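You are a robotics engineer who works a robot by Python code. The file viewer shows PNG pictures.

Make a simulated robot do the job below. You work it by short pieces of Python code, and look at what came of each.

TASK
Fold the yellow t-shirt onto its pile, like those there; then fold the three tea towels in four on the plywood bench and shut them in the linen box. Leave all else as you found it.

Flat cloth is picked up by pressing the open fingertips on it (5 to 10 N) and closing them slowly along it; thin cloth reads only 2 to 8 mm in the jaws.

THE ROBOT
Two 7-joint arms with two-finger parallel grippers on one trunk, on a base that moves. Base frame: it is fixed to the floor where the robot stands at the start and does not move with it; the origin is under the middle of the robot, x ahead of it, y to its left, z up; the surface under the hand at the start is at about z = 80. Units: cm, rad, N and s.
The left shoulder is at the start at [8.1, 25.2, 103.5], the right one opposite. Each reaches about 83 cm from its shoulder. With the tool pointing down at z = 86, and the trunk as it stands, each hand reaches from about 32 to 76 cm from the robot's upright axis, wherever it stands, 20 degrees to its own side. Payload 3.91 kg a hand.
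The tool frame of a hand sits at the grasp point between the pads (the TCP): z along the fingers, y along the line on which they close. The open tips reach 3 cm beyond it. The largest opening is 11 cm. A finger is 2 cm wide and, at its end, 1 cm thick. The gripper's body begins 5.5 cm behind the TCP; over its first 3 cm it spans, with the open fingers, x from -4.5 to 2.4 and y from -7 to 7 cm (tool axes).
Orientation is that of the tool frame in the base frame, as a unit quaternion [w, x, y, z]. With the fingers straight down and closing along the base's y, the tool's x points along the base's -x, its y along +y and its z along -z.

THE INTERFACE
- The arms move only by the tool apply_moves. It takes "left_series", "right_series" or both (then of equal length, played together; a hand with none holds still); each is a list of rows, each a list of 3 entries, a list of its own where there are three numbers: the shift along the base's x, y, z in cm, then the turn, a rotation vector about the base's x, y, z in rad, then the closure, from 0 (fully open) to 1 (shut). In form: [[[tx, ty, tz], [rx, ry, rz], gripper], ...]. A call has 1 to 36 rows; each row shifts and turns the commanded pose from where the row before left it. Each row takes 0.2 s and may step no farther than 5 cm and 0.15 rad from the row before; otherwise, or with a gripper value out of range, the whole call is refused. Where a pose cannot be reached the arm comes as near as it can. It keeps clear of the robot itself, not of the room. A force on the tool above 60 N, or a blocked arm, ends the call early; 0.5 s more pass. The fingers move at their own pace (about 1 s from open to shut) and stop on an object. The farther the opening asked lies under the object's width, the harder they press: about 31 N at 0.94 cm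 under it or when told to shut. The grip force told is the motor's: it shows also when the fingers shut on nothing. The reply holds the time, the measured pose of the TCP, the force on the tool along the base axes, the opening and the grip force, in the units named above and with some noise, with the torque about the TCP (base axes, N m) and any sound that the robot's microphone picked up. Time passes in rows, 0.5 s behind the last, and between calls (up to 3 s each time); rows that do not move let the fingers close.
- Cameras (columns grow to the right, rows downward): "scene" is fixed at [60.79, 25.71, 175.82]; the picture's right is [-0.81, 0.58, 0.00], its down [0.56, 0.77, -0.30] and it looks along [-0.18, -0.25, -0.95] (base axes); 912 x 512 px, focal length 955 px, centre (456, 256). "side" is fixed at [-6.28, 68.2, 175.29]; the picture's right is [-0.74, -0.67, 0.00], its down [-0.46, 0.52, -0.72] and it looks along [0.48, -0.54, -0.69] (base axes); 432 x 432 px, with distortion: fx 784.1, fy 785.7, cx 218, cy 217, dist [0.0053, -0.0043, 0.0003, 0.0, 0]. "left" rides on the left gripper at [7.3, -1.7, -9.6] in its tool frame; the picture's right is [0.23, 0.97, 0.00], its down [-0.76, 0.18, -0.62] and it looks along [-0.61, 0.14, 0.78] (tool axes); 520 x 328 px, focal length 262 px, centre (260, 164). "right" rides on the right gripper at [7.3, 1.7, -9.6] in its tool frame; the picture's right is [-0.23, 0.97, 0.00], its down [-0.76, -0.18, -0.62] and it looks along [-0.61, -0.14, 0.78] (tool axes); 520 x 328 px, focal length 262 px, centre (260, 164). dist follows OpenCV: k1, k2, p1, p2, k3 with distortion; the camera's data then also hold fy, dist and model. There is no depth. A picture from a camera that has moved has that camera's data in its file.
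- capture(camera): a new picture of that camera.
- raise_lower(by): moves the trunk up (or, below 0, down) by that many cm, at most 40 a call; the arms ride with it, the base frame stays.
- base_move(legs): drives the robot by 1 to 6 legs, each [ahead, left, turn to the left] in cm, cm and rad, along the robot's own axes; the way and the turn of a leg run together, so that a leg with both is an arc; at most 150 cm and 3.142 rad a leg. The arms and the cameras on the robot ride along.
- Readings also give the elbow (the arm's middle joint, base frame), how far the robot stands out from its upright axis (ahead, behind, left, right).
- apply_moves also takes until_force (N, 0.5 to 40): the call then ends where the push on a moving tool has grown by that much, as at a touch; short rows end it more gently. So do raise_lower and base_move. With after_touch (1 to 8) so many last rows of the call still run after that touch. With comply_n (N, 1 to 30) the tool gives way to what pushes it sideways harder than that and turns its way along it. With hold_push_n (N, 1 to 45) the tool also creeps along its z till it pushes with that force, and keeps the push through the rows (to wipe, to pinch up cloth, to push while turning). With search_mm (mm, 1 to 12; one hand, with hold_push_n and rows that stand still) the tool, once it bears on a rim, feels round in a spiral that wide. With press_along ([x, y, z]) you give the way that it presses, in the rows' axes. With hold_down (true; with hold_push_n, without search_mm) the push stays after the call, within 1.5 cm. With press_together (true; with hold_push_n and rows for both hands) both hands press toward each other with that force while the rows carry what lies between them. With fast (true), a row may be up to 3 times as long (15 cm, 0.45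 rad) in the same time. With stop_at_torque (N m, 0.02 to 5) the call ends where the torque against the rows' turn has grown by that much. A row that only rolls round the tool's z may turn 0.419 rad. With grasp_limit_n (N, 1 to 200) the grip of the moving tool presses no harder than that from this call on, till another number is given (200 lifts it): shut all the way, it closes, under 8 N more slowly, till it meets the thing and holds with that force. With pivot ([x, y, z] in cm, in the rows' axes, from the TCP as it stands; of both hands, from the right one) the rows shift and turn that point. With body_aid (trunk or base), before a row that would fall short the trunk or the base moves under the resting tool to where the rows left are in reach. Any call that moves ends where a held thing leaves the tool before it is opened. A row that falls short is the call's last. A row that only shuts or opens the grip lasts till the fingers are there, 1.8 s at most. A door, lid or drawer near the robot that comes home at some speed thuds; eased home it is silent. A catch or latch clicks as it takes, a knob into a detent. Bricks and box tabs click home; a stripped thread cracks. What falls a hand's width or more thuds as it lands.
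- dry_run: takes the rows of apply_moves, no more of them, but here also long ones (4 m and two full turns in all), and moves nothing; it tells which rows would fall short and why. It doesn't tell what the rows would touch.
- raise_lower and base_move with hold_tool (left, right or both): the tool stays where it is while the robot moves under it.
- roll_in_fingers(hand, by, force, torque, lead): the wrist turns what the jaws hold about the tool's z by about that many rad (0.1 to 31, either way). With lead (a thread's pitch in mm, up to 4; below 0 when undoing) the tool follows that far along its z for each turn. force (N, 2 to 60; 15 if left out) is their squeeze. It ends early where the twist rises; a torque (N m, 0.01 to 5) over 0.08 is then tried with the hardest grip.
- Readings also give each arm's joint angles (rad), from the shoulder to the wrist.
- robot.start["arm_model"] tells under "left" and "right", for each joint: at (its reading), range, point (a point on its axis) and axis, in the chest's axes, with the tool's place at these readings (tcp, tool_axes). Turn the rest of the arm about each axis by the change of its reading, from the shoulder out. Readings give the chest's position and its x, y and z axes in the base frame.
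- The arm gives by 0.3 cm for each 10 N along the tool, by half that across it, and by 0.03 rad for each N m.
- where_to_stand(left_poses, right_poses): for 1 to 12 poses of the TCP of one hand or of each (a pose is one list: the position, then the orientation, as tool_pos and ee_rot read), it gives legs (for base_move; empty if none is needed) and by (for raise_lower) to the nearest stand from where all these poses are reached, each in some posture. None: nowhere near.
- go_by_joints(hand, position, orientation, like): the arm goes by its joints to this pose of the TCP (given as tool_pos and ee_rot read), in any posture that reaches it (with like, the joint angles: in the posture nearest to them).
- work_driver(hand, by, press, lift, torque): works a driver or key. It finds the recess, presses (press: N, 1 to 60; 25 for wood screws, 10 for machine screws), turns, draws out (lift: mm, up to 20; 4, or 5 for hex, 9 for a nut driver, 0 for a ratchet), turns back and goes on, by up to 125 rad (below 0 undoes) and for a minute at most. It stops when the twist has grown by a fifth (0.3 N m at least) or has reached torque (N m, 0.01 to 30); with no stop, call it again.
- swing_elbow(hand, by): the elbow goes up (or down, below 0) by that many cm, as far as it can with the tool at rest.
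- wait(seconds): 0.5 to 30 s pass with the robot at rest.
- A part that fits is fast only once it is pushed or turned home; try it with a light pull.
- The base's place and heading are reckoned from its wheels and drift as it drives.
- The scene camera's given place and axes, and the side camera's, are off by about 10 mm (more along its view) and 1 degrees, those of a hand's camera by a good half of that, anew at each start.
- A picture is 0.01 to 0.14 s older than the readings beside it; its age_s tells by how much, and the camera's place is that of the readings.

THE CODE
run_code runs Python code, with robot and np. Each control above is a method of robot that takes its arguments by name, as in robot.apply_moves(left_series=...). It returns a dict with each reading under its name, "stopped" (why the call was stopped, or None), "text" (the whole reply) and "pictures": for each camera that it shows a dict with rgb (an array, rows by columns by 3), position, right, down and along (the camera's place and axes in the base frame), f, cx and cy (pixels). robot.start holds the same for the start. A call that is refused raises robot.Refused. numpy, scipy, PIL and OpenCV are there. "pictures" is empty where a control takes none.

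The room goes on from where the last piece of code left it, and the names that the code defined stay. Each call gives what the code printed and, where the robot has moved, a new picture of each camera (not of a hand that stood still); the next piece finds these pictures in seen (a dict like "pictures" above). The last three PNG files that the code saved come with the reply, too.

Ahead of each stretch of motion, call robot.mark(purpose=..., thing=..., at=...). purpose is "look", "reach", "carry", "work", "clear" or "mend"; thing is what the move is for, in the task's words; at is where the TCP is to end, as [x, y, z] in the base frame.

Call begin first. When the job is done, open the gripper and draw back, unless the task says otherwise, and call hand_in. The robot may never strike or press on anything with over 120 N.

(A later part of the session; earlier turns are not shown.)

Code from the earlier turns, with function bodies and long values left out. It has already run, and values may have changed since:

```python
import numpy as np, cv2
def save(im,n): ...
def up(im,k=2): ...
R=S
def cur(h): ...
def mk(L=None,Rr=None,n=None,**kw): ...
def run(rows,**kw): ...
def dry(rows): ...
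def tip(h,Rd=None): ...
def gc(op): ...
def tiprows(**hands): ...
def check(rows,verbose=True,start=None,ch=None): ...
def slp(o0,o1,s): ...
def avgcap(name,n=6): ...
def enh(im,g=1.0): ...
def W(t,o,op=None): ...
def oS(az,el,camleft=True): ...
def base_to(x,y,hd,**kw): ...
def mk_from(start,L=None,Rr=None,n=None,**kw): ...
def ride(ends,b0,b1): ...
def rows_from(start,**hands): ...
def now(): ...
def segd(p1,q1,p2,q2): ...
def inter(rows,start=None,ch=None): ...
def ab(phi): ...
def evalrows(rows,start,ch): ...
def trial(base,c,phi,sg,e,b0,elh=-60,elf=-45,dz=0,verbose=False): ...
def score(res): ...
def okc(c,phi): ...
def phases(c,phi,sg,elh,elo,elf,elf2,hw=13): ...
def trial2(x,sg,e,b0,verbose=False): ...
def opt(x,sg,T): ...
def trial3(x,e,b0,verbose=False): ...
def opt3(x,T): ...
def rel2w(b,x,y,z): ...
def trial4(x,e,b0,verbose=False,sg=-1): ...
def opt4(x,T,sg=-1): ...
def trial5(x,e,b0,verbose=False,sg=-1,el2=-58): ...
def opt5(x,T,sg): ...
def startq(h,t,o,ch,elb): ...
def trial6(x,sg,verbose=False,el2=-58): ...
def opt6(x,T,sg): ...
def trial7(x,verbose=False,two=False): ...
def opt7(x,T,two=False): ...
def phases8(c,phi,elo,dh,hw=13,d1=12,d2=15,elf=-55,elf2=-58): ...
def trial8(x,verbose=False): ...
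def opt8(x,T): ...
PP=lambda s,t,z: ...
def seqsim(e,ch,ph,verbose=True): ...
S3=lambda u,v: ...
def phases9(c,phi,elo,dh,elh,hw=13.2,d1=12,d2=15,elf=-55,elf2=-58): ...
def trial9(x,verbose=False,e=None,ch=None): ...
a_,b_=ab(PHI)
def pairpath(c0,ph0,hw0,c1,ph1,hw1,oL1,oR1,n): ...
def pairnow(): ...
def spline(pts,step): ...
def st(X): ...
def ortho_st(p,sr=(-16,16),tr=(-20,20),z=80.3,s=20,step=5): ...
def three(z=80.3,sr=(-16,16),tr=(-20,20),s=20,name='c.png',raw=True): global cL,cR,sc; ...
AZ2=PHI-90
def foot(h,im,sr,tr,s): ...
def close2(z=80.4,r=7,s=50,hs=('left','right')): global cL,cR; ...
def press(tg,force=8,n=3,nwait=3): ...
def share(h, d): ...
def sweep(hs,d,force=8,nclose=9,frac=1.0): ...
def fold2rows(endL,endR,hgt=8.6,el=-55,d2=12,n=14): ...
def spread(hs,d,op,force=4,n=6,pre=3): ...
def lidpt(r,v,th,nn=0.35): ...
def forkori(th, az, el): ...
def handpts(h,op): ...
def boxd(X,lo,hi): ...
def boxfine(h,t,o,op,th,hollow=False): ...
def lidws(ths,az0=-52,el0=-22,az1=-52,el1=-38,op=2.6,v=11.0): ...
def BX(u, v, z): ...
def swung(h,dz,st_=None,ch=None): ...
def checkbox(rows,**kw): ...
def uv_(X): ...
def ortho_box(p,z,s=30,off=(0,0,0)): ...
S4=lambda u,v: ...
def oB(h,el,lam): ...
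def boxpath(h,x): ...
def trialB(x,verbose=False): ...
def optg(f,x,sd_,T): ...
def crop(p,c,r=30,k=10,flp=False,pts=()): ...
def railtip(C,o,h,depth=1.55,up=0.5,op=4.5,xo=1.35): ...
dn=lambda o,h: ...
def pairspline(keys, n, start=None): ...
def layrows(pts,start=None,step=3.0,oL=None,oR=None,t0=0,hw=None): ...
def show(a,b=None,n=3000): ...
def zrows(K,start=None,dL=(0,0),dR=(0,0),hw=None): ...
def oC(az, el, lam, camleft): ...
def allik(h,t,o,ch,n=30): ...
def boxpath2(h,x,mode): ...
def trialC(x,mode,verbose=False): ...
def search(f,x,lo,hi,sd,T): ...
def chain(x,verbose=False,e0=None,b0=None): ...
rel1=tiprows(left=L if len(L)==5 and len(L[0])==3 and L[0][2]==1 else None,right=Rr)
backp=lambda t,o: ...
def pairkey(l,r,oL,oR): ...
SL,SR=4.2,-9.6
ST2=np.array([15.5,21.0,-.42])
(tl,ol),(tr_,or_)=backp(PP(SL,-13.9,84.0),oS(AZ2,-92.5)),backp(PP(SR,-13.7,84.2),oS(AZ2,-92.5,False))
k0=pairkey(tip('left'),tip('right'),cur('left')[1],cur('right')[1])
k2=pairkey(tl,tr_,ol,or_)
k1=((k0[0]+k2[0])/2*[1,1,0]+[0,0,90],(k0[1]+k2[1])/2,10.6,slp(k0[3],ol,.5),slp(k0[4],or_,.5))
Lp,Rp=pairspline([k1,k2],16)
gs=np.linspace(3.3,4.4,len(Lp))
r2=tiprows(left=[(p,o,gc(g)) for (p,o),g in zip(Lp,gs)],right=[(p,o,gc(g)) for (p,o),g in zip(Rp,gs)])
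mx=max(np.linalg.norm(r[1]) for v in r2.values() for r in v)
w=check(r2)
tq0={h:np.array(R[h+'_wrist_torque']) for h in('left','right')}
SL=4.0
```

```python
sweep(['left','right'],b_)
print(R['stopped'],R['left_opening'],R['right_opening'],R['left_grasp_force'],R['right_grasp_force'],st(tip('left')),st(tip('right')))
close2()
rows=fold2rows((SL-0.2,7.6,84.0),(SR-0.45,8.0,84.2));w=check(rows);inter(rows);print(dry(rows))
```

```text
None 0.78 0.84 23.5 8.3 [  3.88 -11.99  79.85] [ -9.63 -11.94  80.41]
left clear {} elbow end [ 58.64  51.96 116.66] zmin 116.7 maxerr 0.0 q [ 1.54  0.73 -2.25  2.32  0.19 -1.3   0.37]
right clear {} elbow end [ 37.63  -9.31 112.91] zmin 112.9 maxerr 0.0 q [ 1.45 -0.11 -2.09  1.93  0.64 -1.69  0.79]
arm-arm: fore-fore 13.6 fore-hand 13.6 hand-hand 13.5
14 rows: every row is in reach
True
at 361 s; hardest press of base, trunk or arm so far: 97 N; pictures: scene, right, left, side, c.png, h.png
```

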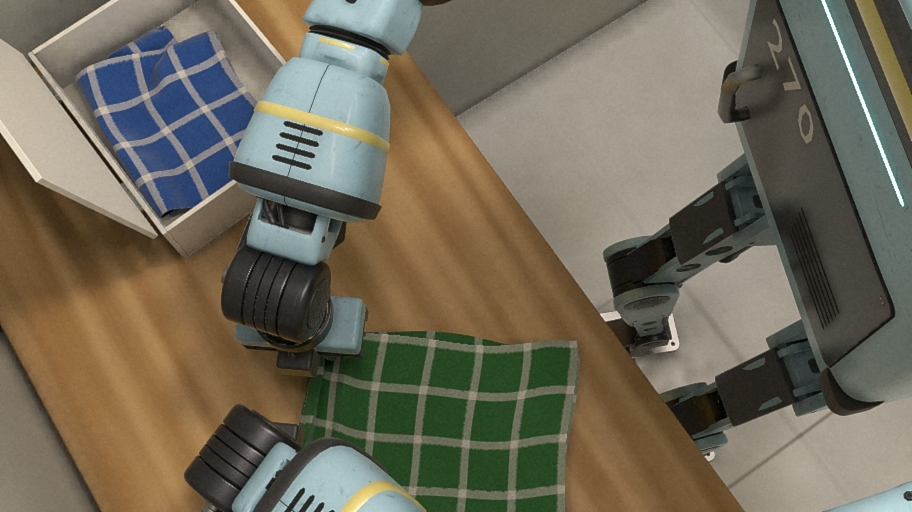

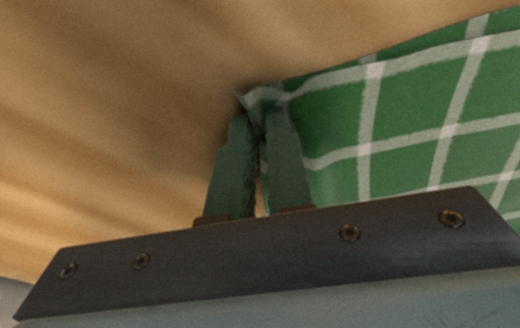

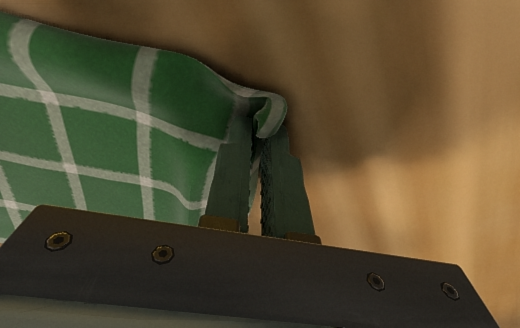

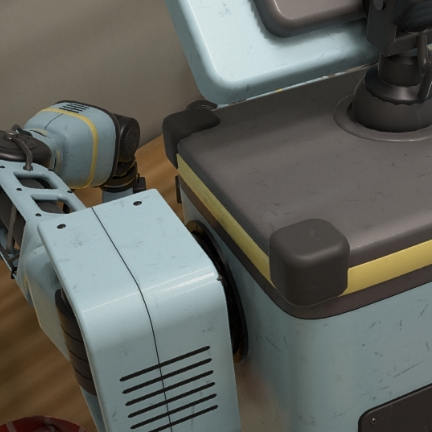

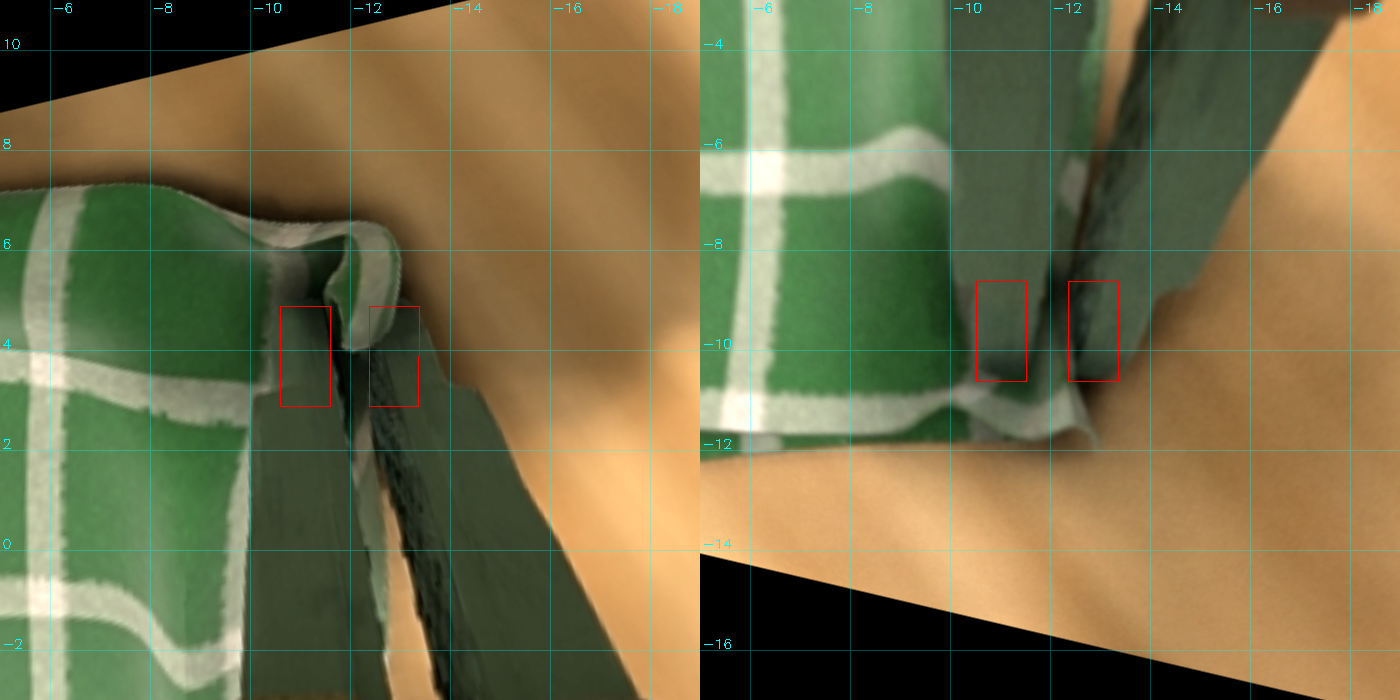

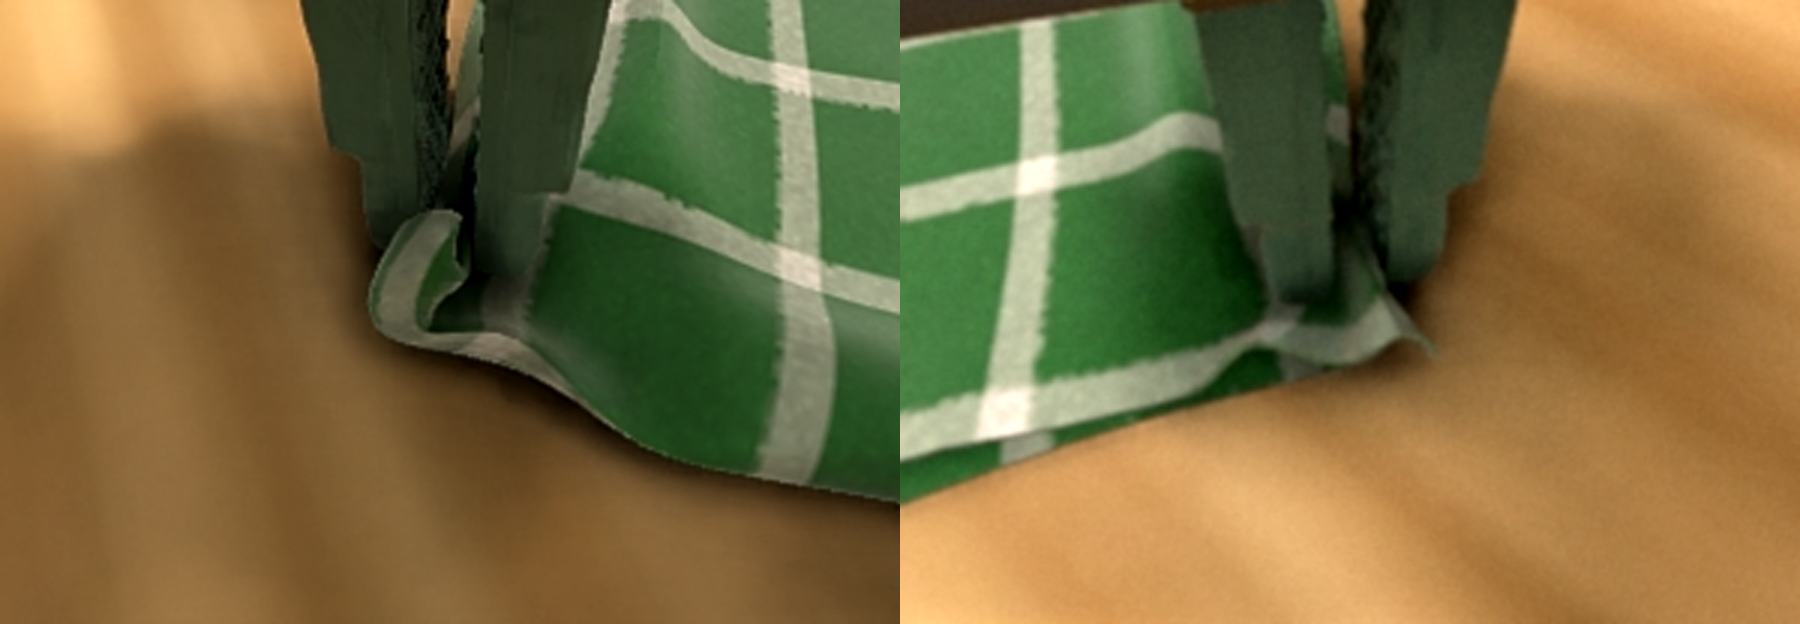

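```python
robot.mark(purpose='work',thing='green tea towel',at=list(map(float,PP(SR-0.45,12,85.5))))
run(rows);print(R['left_opening'],R['right_opening'],R['left_grasp_force'],R['right_grasp_force'],R['stopped'],st(tip('left')),st(tip('right')),R['left_joint angles'],R['right_joint angles'])
three(z=80.5,sr=(-17,13),tr=(-8,20),s=24)
```

```text
0.65 0.71 19.3 4.5 None [ 3.62  7.82 83.71] [-10.05   8.11  83.88] [1.492, 0.756, -2.206, 2.325, 0.176, -1.299, 0.333] [1.431, -0.099, -2.086, 1.937, 0.62, -1.696, 0.78]
at 364 s; hardest press of base, trunk or arm so far: 97 N; pictures: scene, right, left, side, c.png, h.png
```

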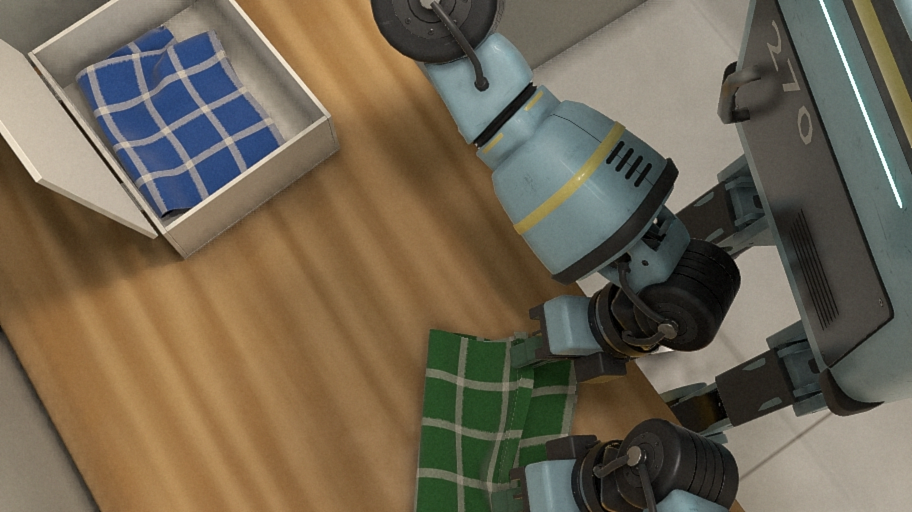

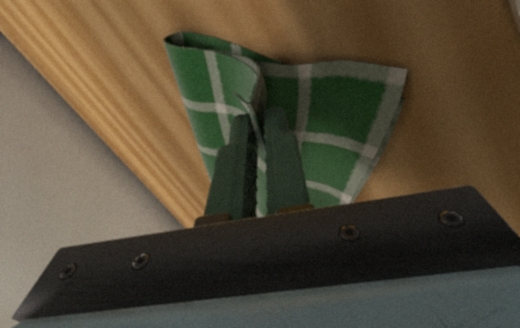

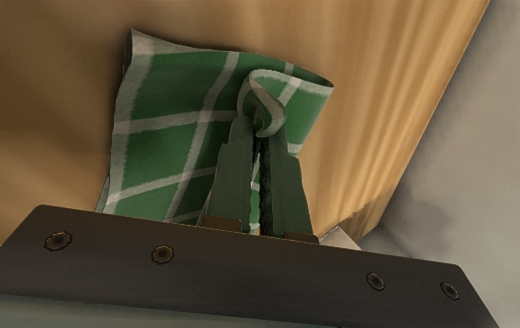

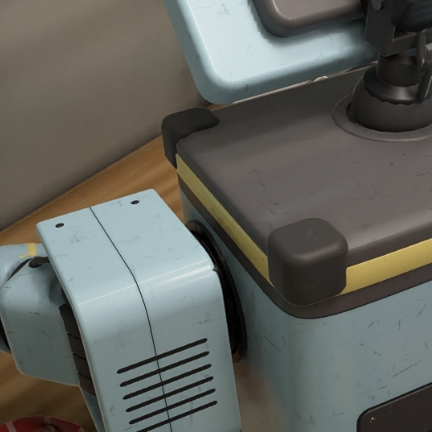

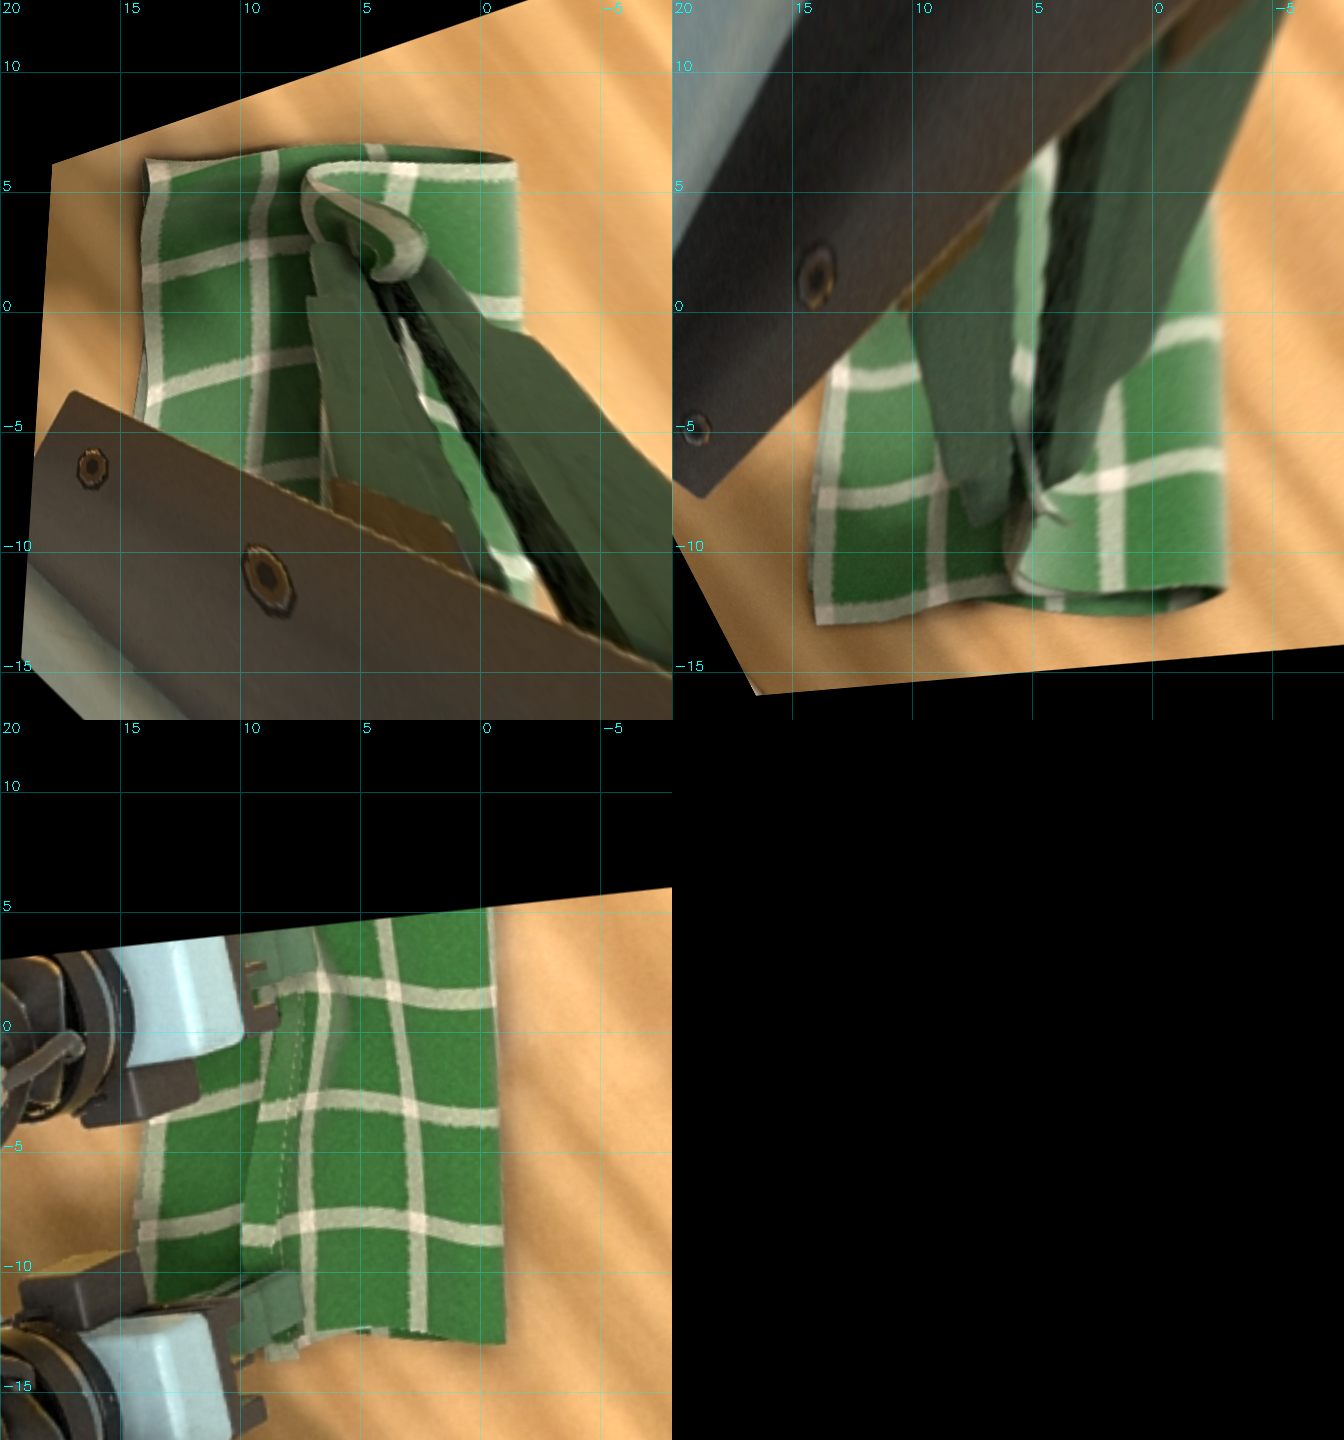

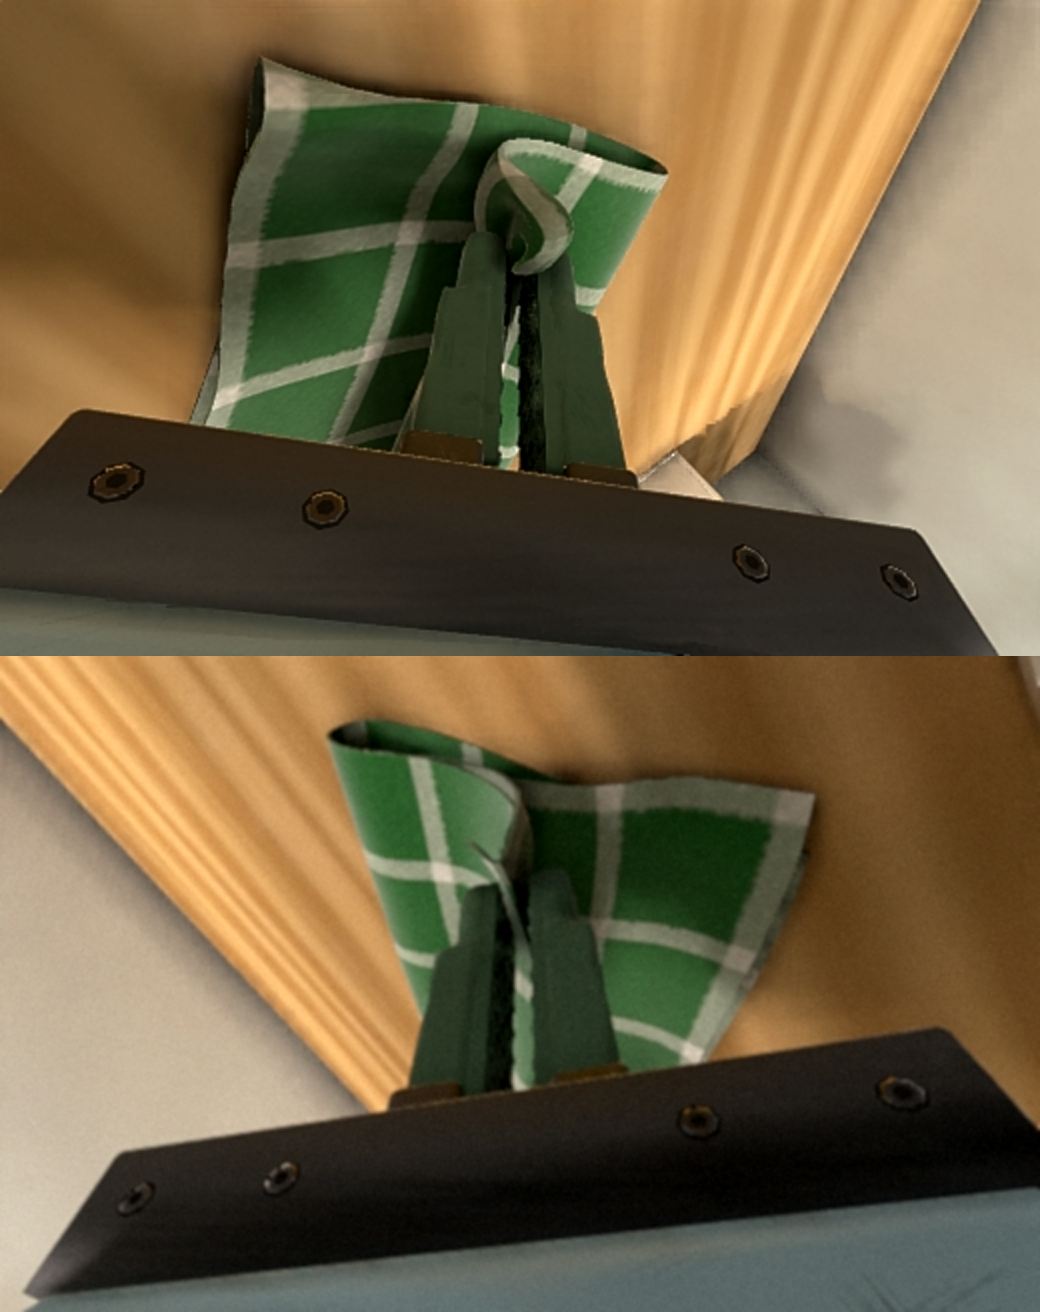

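```python
oL=oS(AZ2+10,-50);oR=oS(AZ2+12,-53,False);sl,sr_=3.8,-10.0
L=[(PP(sl,9.2,83.1),slp(cur('left')[1],oL,.6),1),(PP(sl,10.2,82.7),oL,1),(PP(sl,10.3,82.9),oL,gc(2.2)),(PP(sl,10.7,83.7),oL,gc(4.4)),(PP(sl,11.2,85.3),oL,gc(4.4)),(PP(sl,10.9,87.2),slp(oL,oS(AZ2+8,-64),.5),gc(4.4)),(PP(sl,10,88.3),oS(AZ2+8,-64),gc(4.4))]
Rr=[(PP(sr_,9.5,83.4),slp(cur('right')[1],oR,.6),1),(PP(sr_,10.6,83.1),oR,1),(PP(sr_,10.7,83.3),oR,gc(2.2)),(PP(sr_,11.0,84.1),oR,gc(4.4)),(PP(sr_,11.5,85.7),oR,gc(4.4)),(PP(sr_,11,87.6),slp(oR,oS(AZ2+10,-66,False),.5),gc(4.4)),(PP(sr_,10,88.7),oS(AZ2+10,-66,False),gc(4.4))]
rows=tiprows(left=L,right=Rr)
w=check(rows);inter(rows)
if w>1.5 and dry(rows):
    robot.mark(purpose='clear',thing='green tea towel',at=list(map(float,PP(sr_,11,91))))
    run(rows);print(R['stopped'],R['left_joint angles'],R['right_joint angles'])
    three(z=80.8,sr=(-17,13),tr=(-8,20),s=24)
```

```text
left clear {'bench': (4.7, 'body')} elbow end [ 58.59  54.69 120.44] zmin 113.7 maxerr 0.0 q [ 1.67  0.83 -2.19  2.46  0.49 -1.25  0.17]
right clear {'bench': (5.7, 'body')} elbow end [ 37.52 -11.23 113.57] zmin 110.8 maxerr 0.0 q [ 1.46 -0.05 -1.88  2.01  0.85 -1.73  0.7 ]
arm-arm: fore-fore 14.1 fore-hand 14.0 hand-hand 13.8
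7 rows: every row is in reach
None [1.588, 0.86, -2.103, 2.449, 0.482, -1.295, 0.117] [1.463, -0.052, -1.878, 2.004, 0.864, -1.724, 0.689]
at 366 s; hardest press of base, trunk or arm so far: 97 N; pictures: scene, right, left, side, c.png, h.png
```

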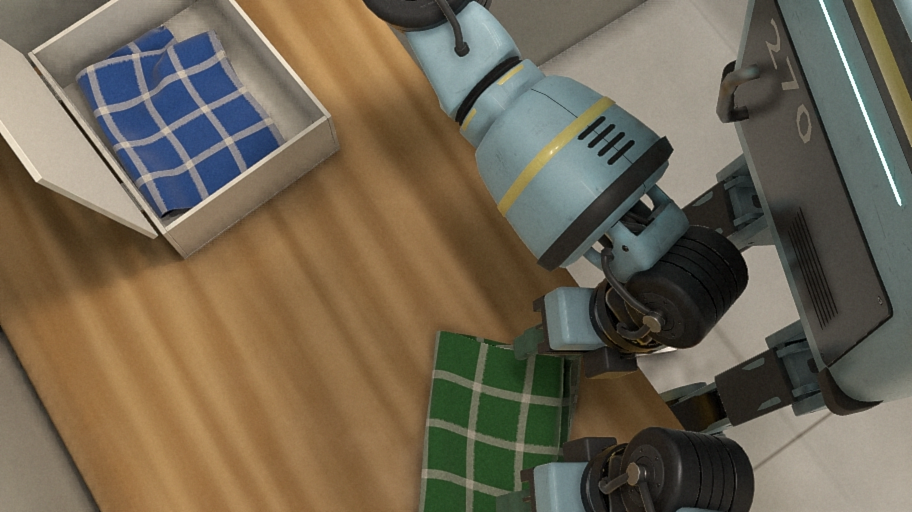

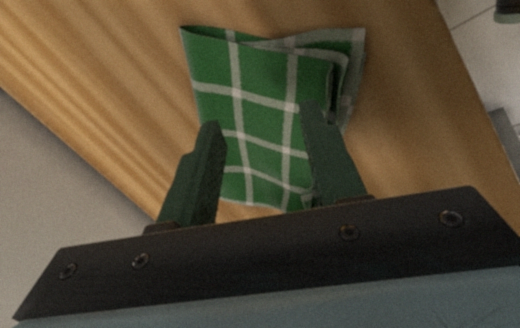

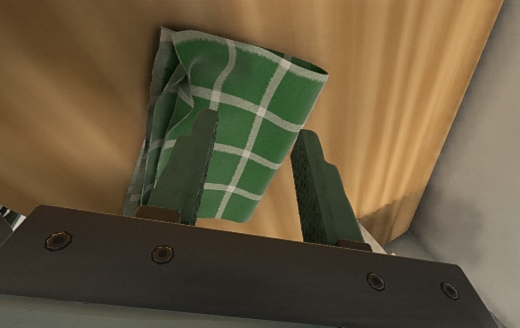

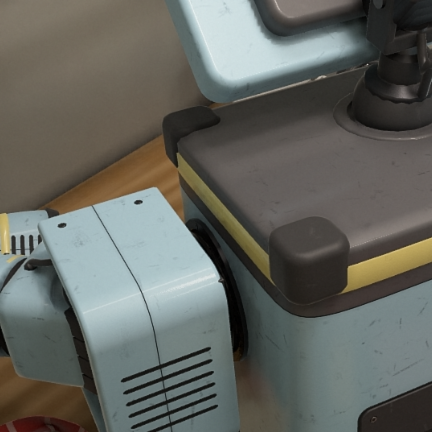

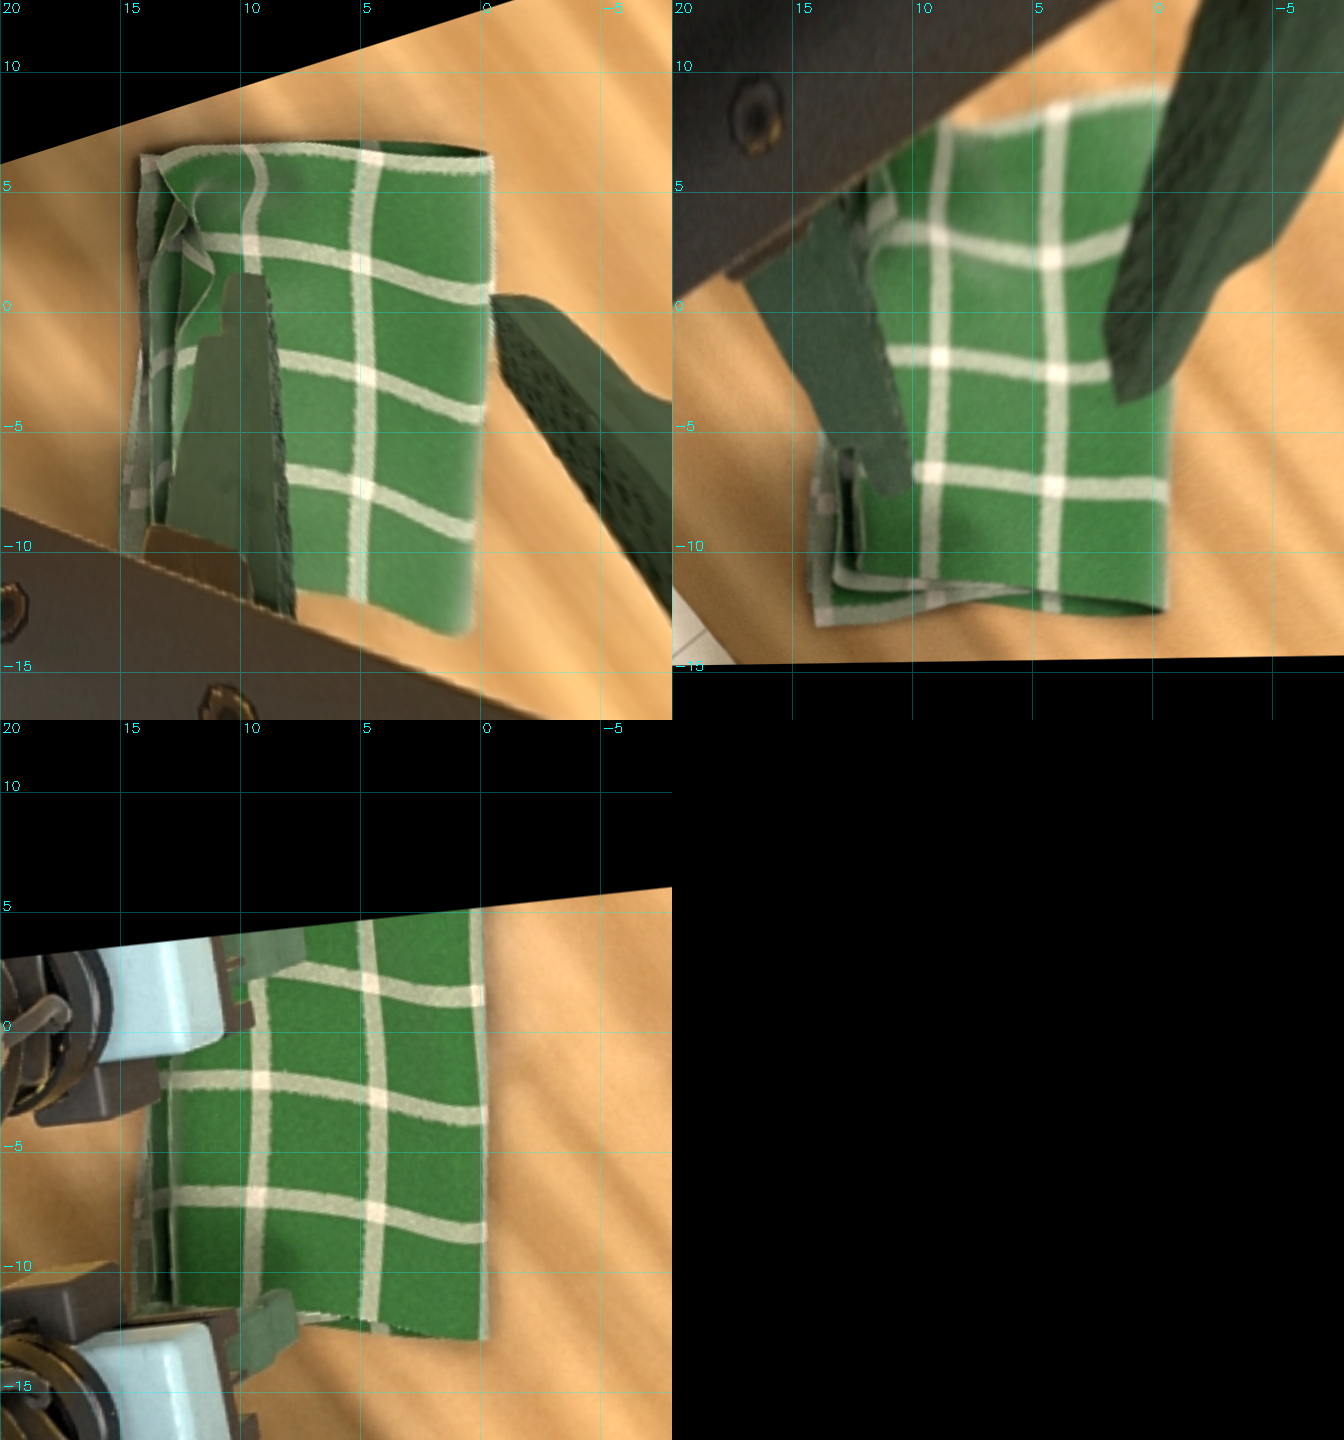

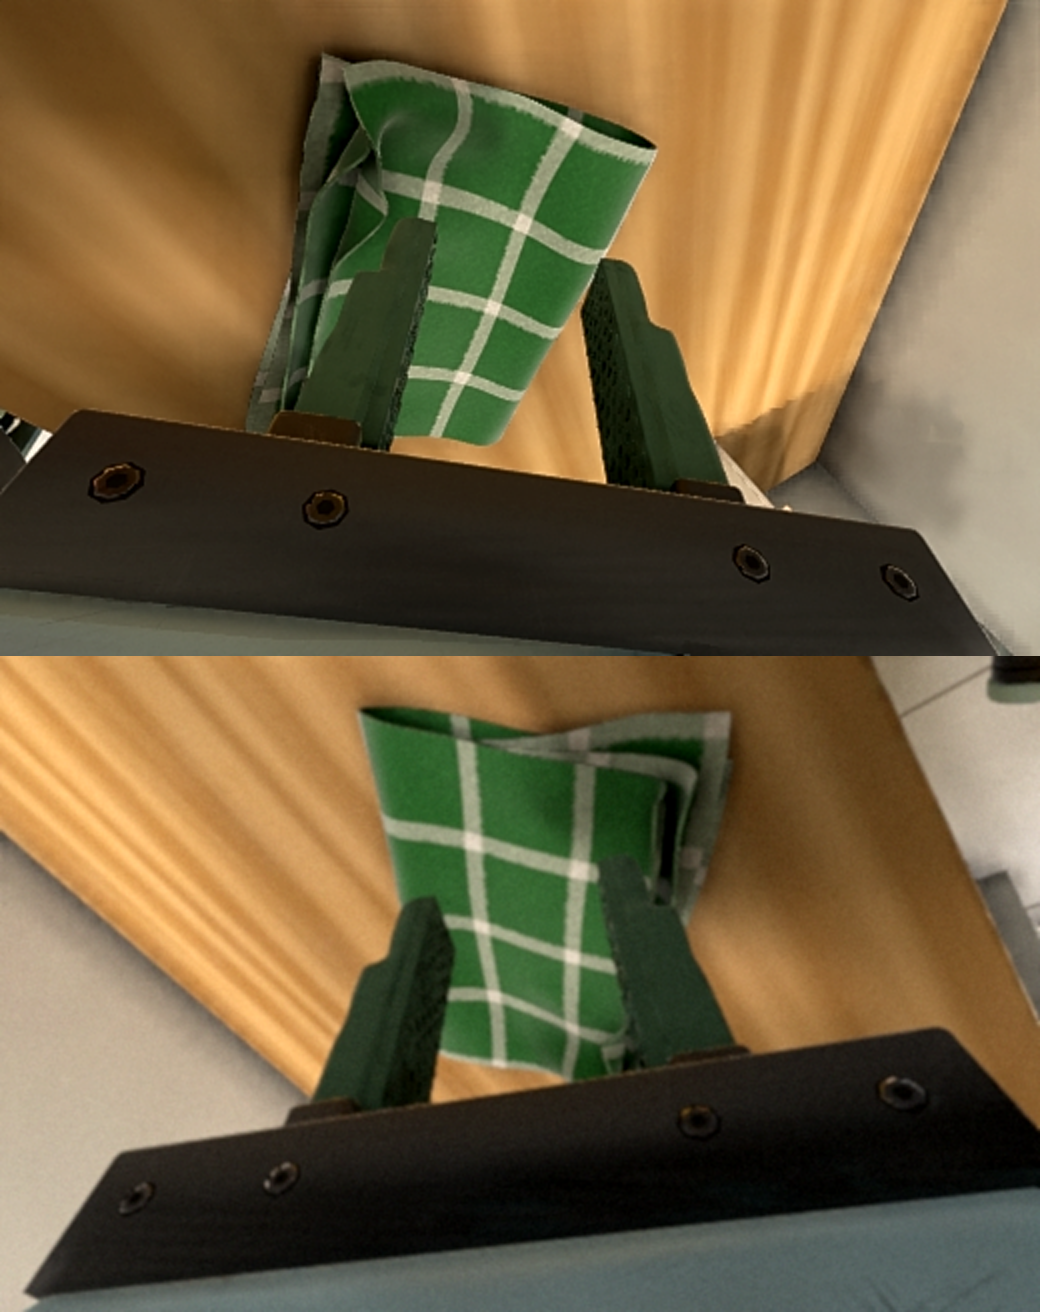

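```python
oL=oS(AZ2,-93.5);oR=oS(AZ2,-93.5,False)
rows=mk(L=[W(PP(3.4,9.3,85.5),slp(cur('left')[1],oL,.8),0.4),W(PP(3.3,9.4,82.7),oL,0.3)],Rr=[W(PP(-9.8,9.7,85.8),slp(cur('right')[1],oR,.8),0.4),W(PP(-9.8,9.8,82.6),oR,0.3)],step=2.5,rstep=0.11)
w=check(rows);inter(rows)
if w>1.5 and dry(rows):
    robot.mark(purpose='work',thing='green tea towel',at=list(map(float,PP(-9.8,12,84))))
    run(rows);print(R['stopped'],R['left_opening'],R['right_opening'])
    spread(['left','right'],b_,4.6,force=5,n=6,pre=5)
    print(R['stopped'],st(tip('left')),st(tip('right')),R['left_force'],R['right_force'])
    close2(z=81)
```

```text
left clear {} elbow end [ 59.91  49.18 119.85] zmin 119.6 maxerr 0.0 q [ 1.65  0.66 -2.1   2.03  1.25 -1.11 -0.42]
right clear {} elbow end [ 34.   -15.02 109.11] zmin 109.1 maxerr 0.0 q [ 1.3   0.1  -1.73  1.75  1.13 -1.44  0.46]
arm-arm: fore-fore 13.1 fore-hand 13.1 hand-hand 13.1
6 rows: every row is in reach
None 0.19 0.34
None [ 3.3  11.65 80.71] [-9.74 11.91 80.75] [0.2, 0.0, 0.1] [0.6, 0.5, 4.9]
at 371 s; hardest press of base, trunk or arm so far: 97 N; pictures: scene, right, left, side, c.png, h.png
```

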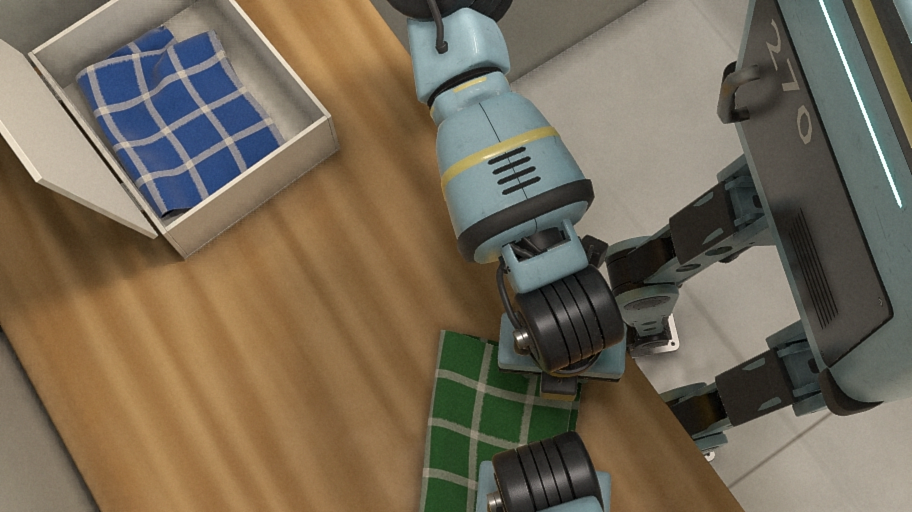

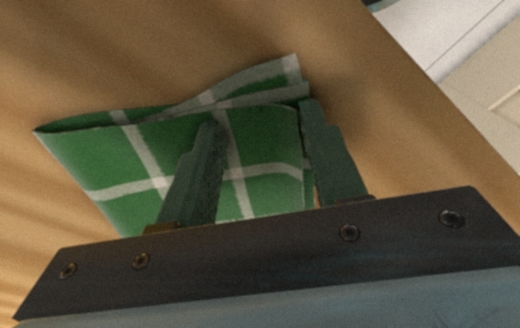

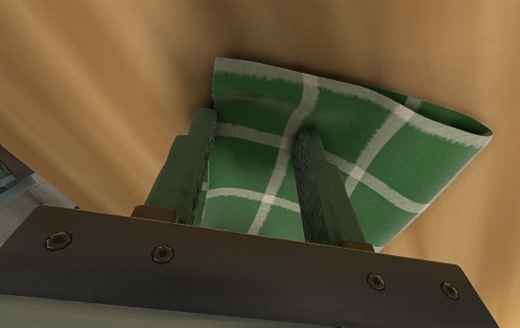

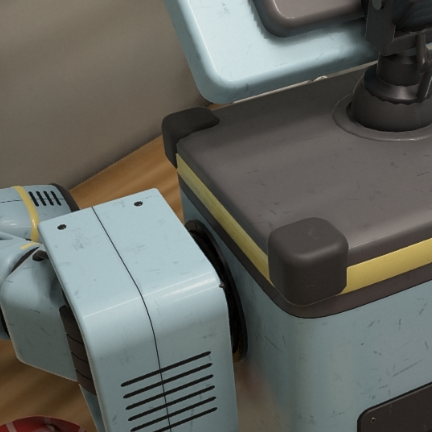

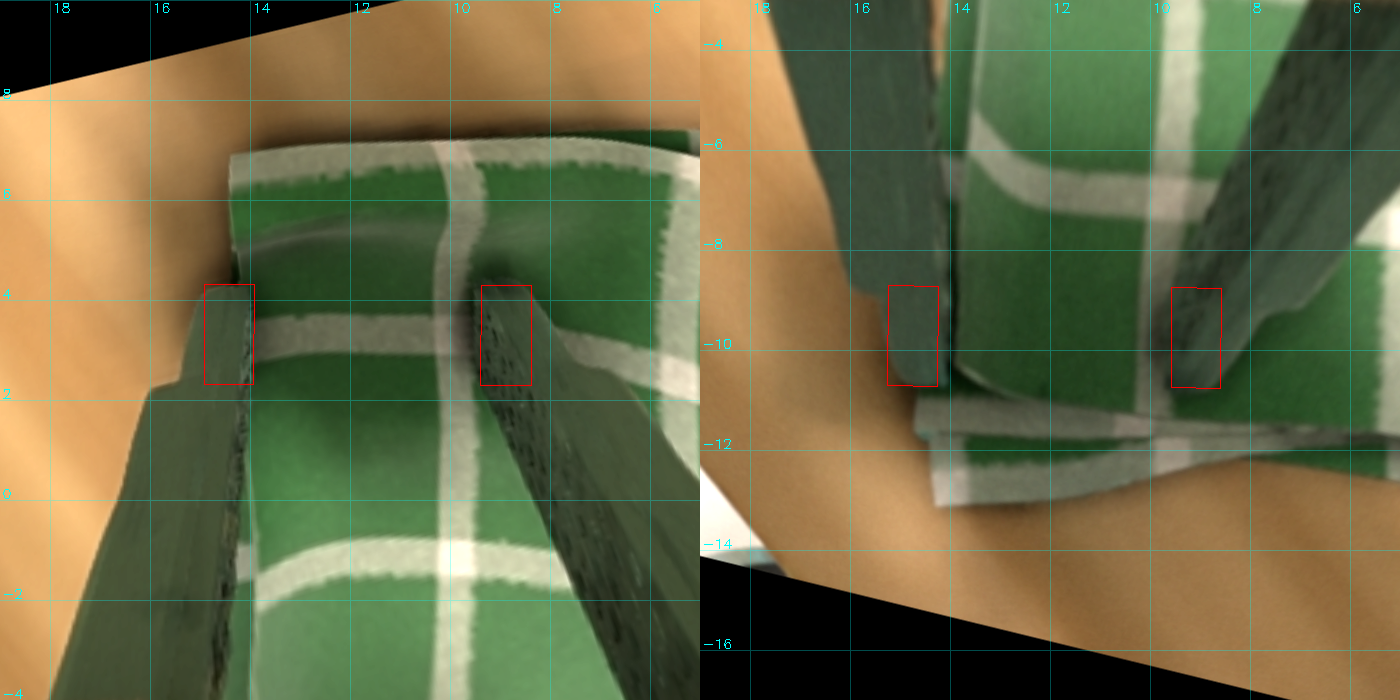

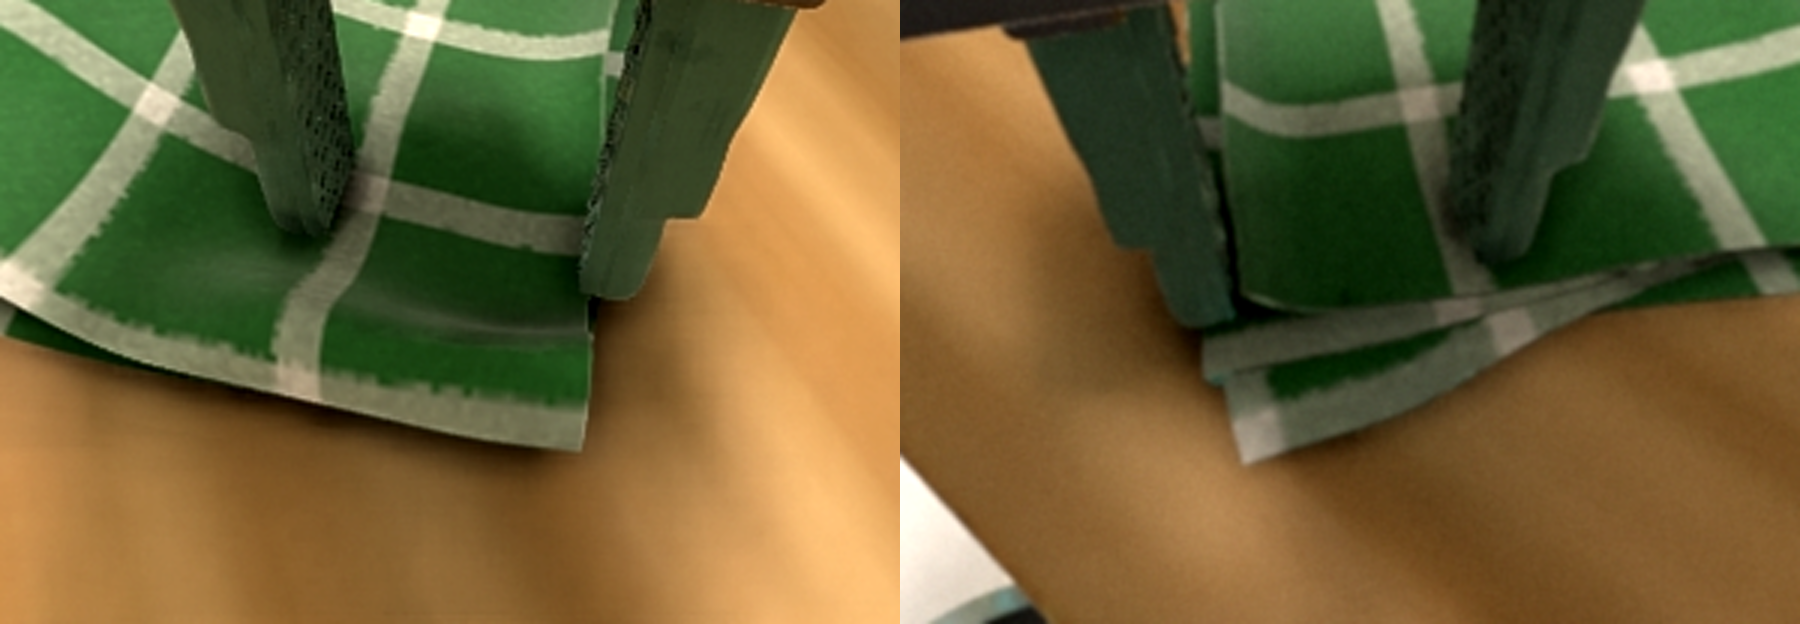

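```python
oL=oS(AZ2,-94);oR=oS(AZ2,-94,False)
rows=mk(L=[W(PP(3.4,11.7,83.3),cur('left')[1]),W(PP(4.2,7,85.6),oL,4),W(PP(5.0,0.9,84.4),oL,3.5)],Rr=[W(PP(-9.7,12,83.3),cur('right')[1]),W(PP(-9.2,7,85.6),oR,4),W(PP(-8.6,0.8,84.4),oR,3.5)],step=2.6)
w=check(rows);inter(rows)
if w>1.5 and dry(rows):
    robot.mark(purpose='reach',thing='green tea towel',at=list(map(float,PP(-8.6,0.8,83.5))))
    run(rows);print(R['stopped'],R['left_joint angles'],R['right_joint angles'],st(tip('left')),st(tip('right')))
    close2(z=81);save(up(enh(avgcap('scene',4)['rgb'][300:512,380:620]),4),'a.png')
```

```text
left clear {} elbow end [ 60.45  45.83 120.65] zmin 119.4 maxerr 0.0 q [ 1.68  0.56 -2.02  1.74  1.46 -1.15 -0.68]
right clear {} elbow end [ 34.46 -16.41 111.14] zmin 108.2 maxerr 0.0 q [ 1.36  0.13 -1.63  1.55  1.24 -1.44  0.19]
arm-arm: fore-fore 13.2 fore-hand 13.2 hand-hand 13.1
7 rows: every row is in reach
None [1.674, 0.567, -2.005, 1.74, 1.459, -1.152, -0.681] [1.36, 0.14, -1.63, 1.545, 1.243, -1.436, 0.178] [ 5.02  0.92 84.37] [-8.67  0.76 84.29]
at 373 s; hardest press of base, trunk or arm so far: 97 N; pictures: scene, right, left, side, c.png, h.png, a.png
```

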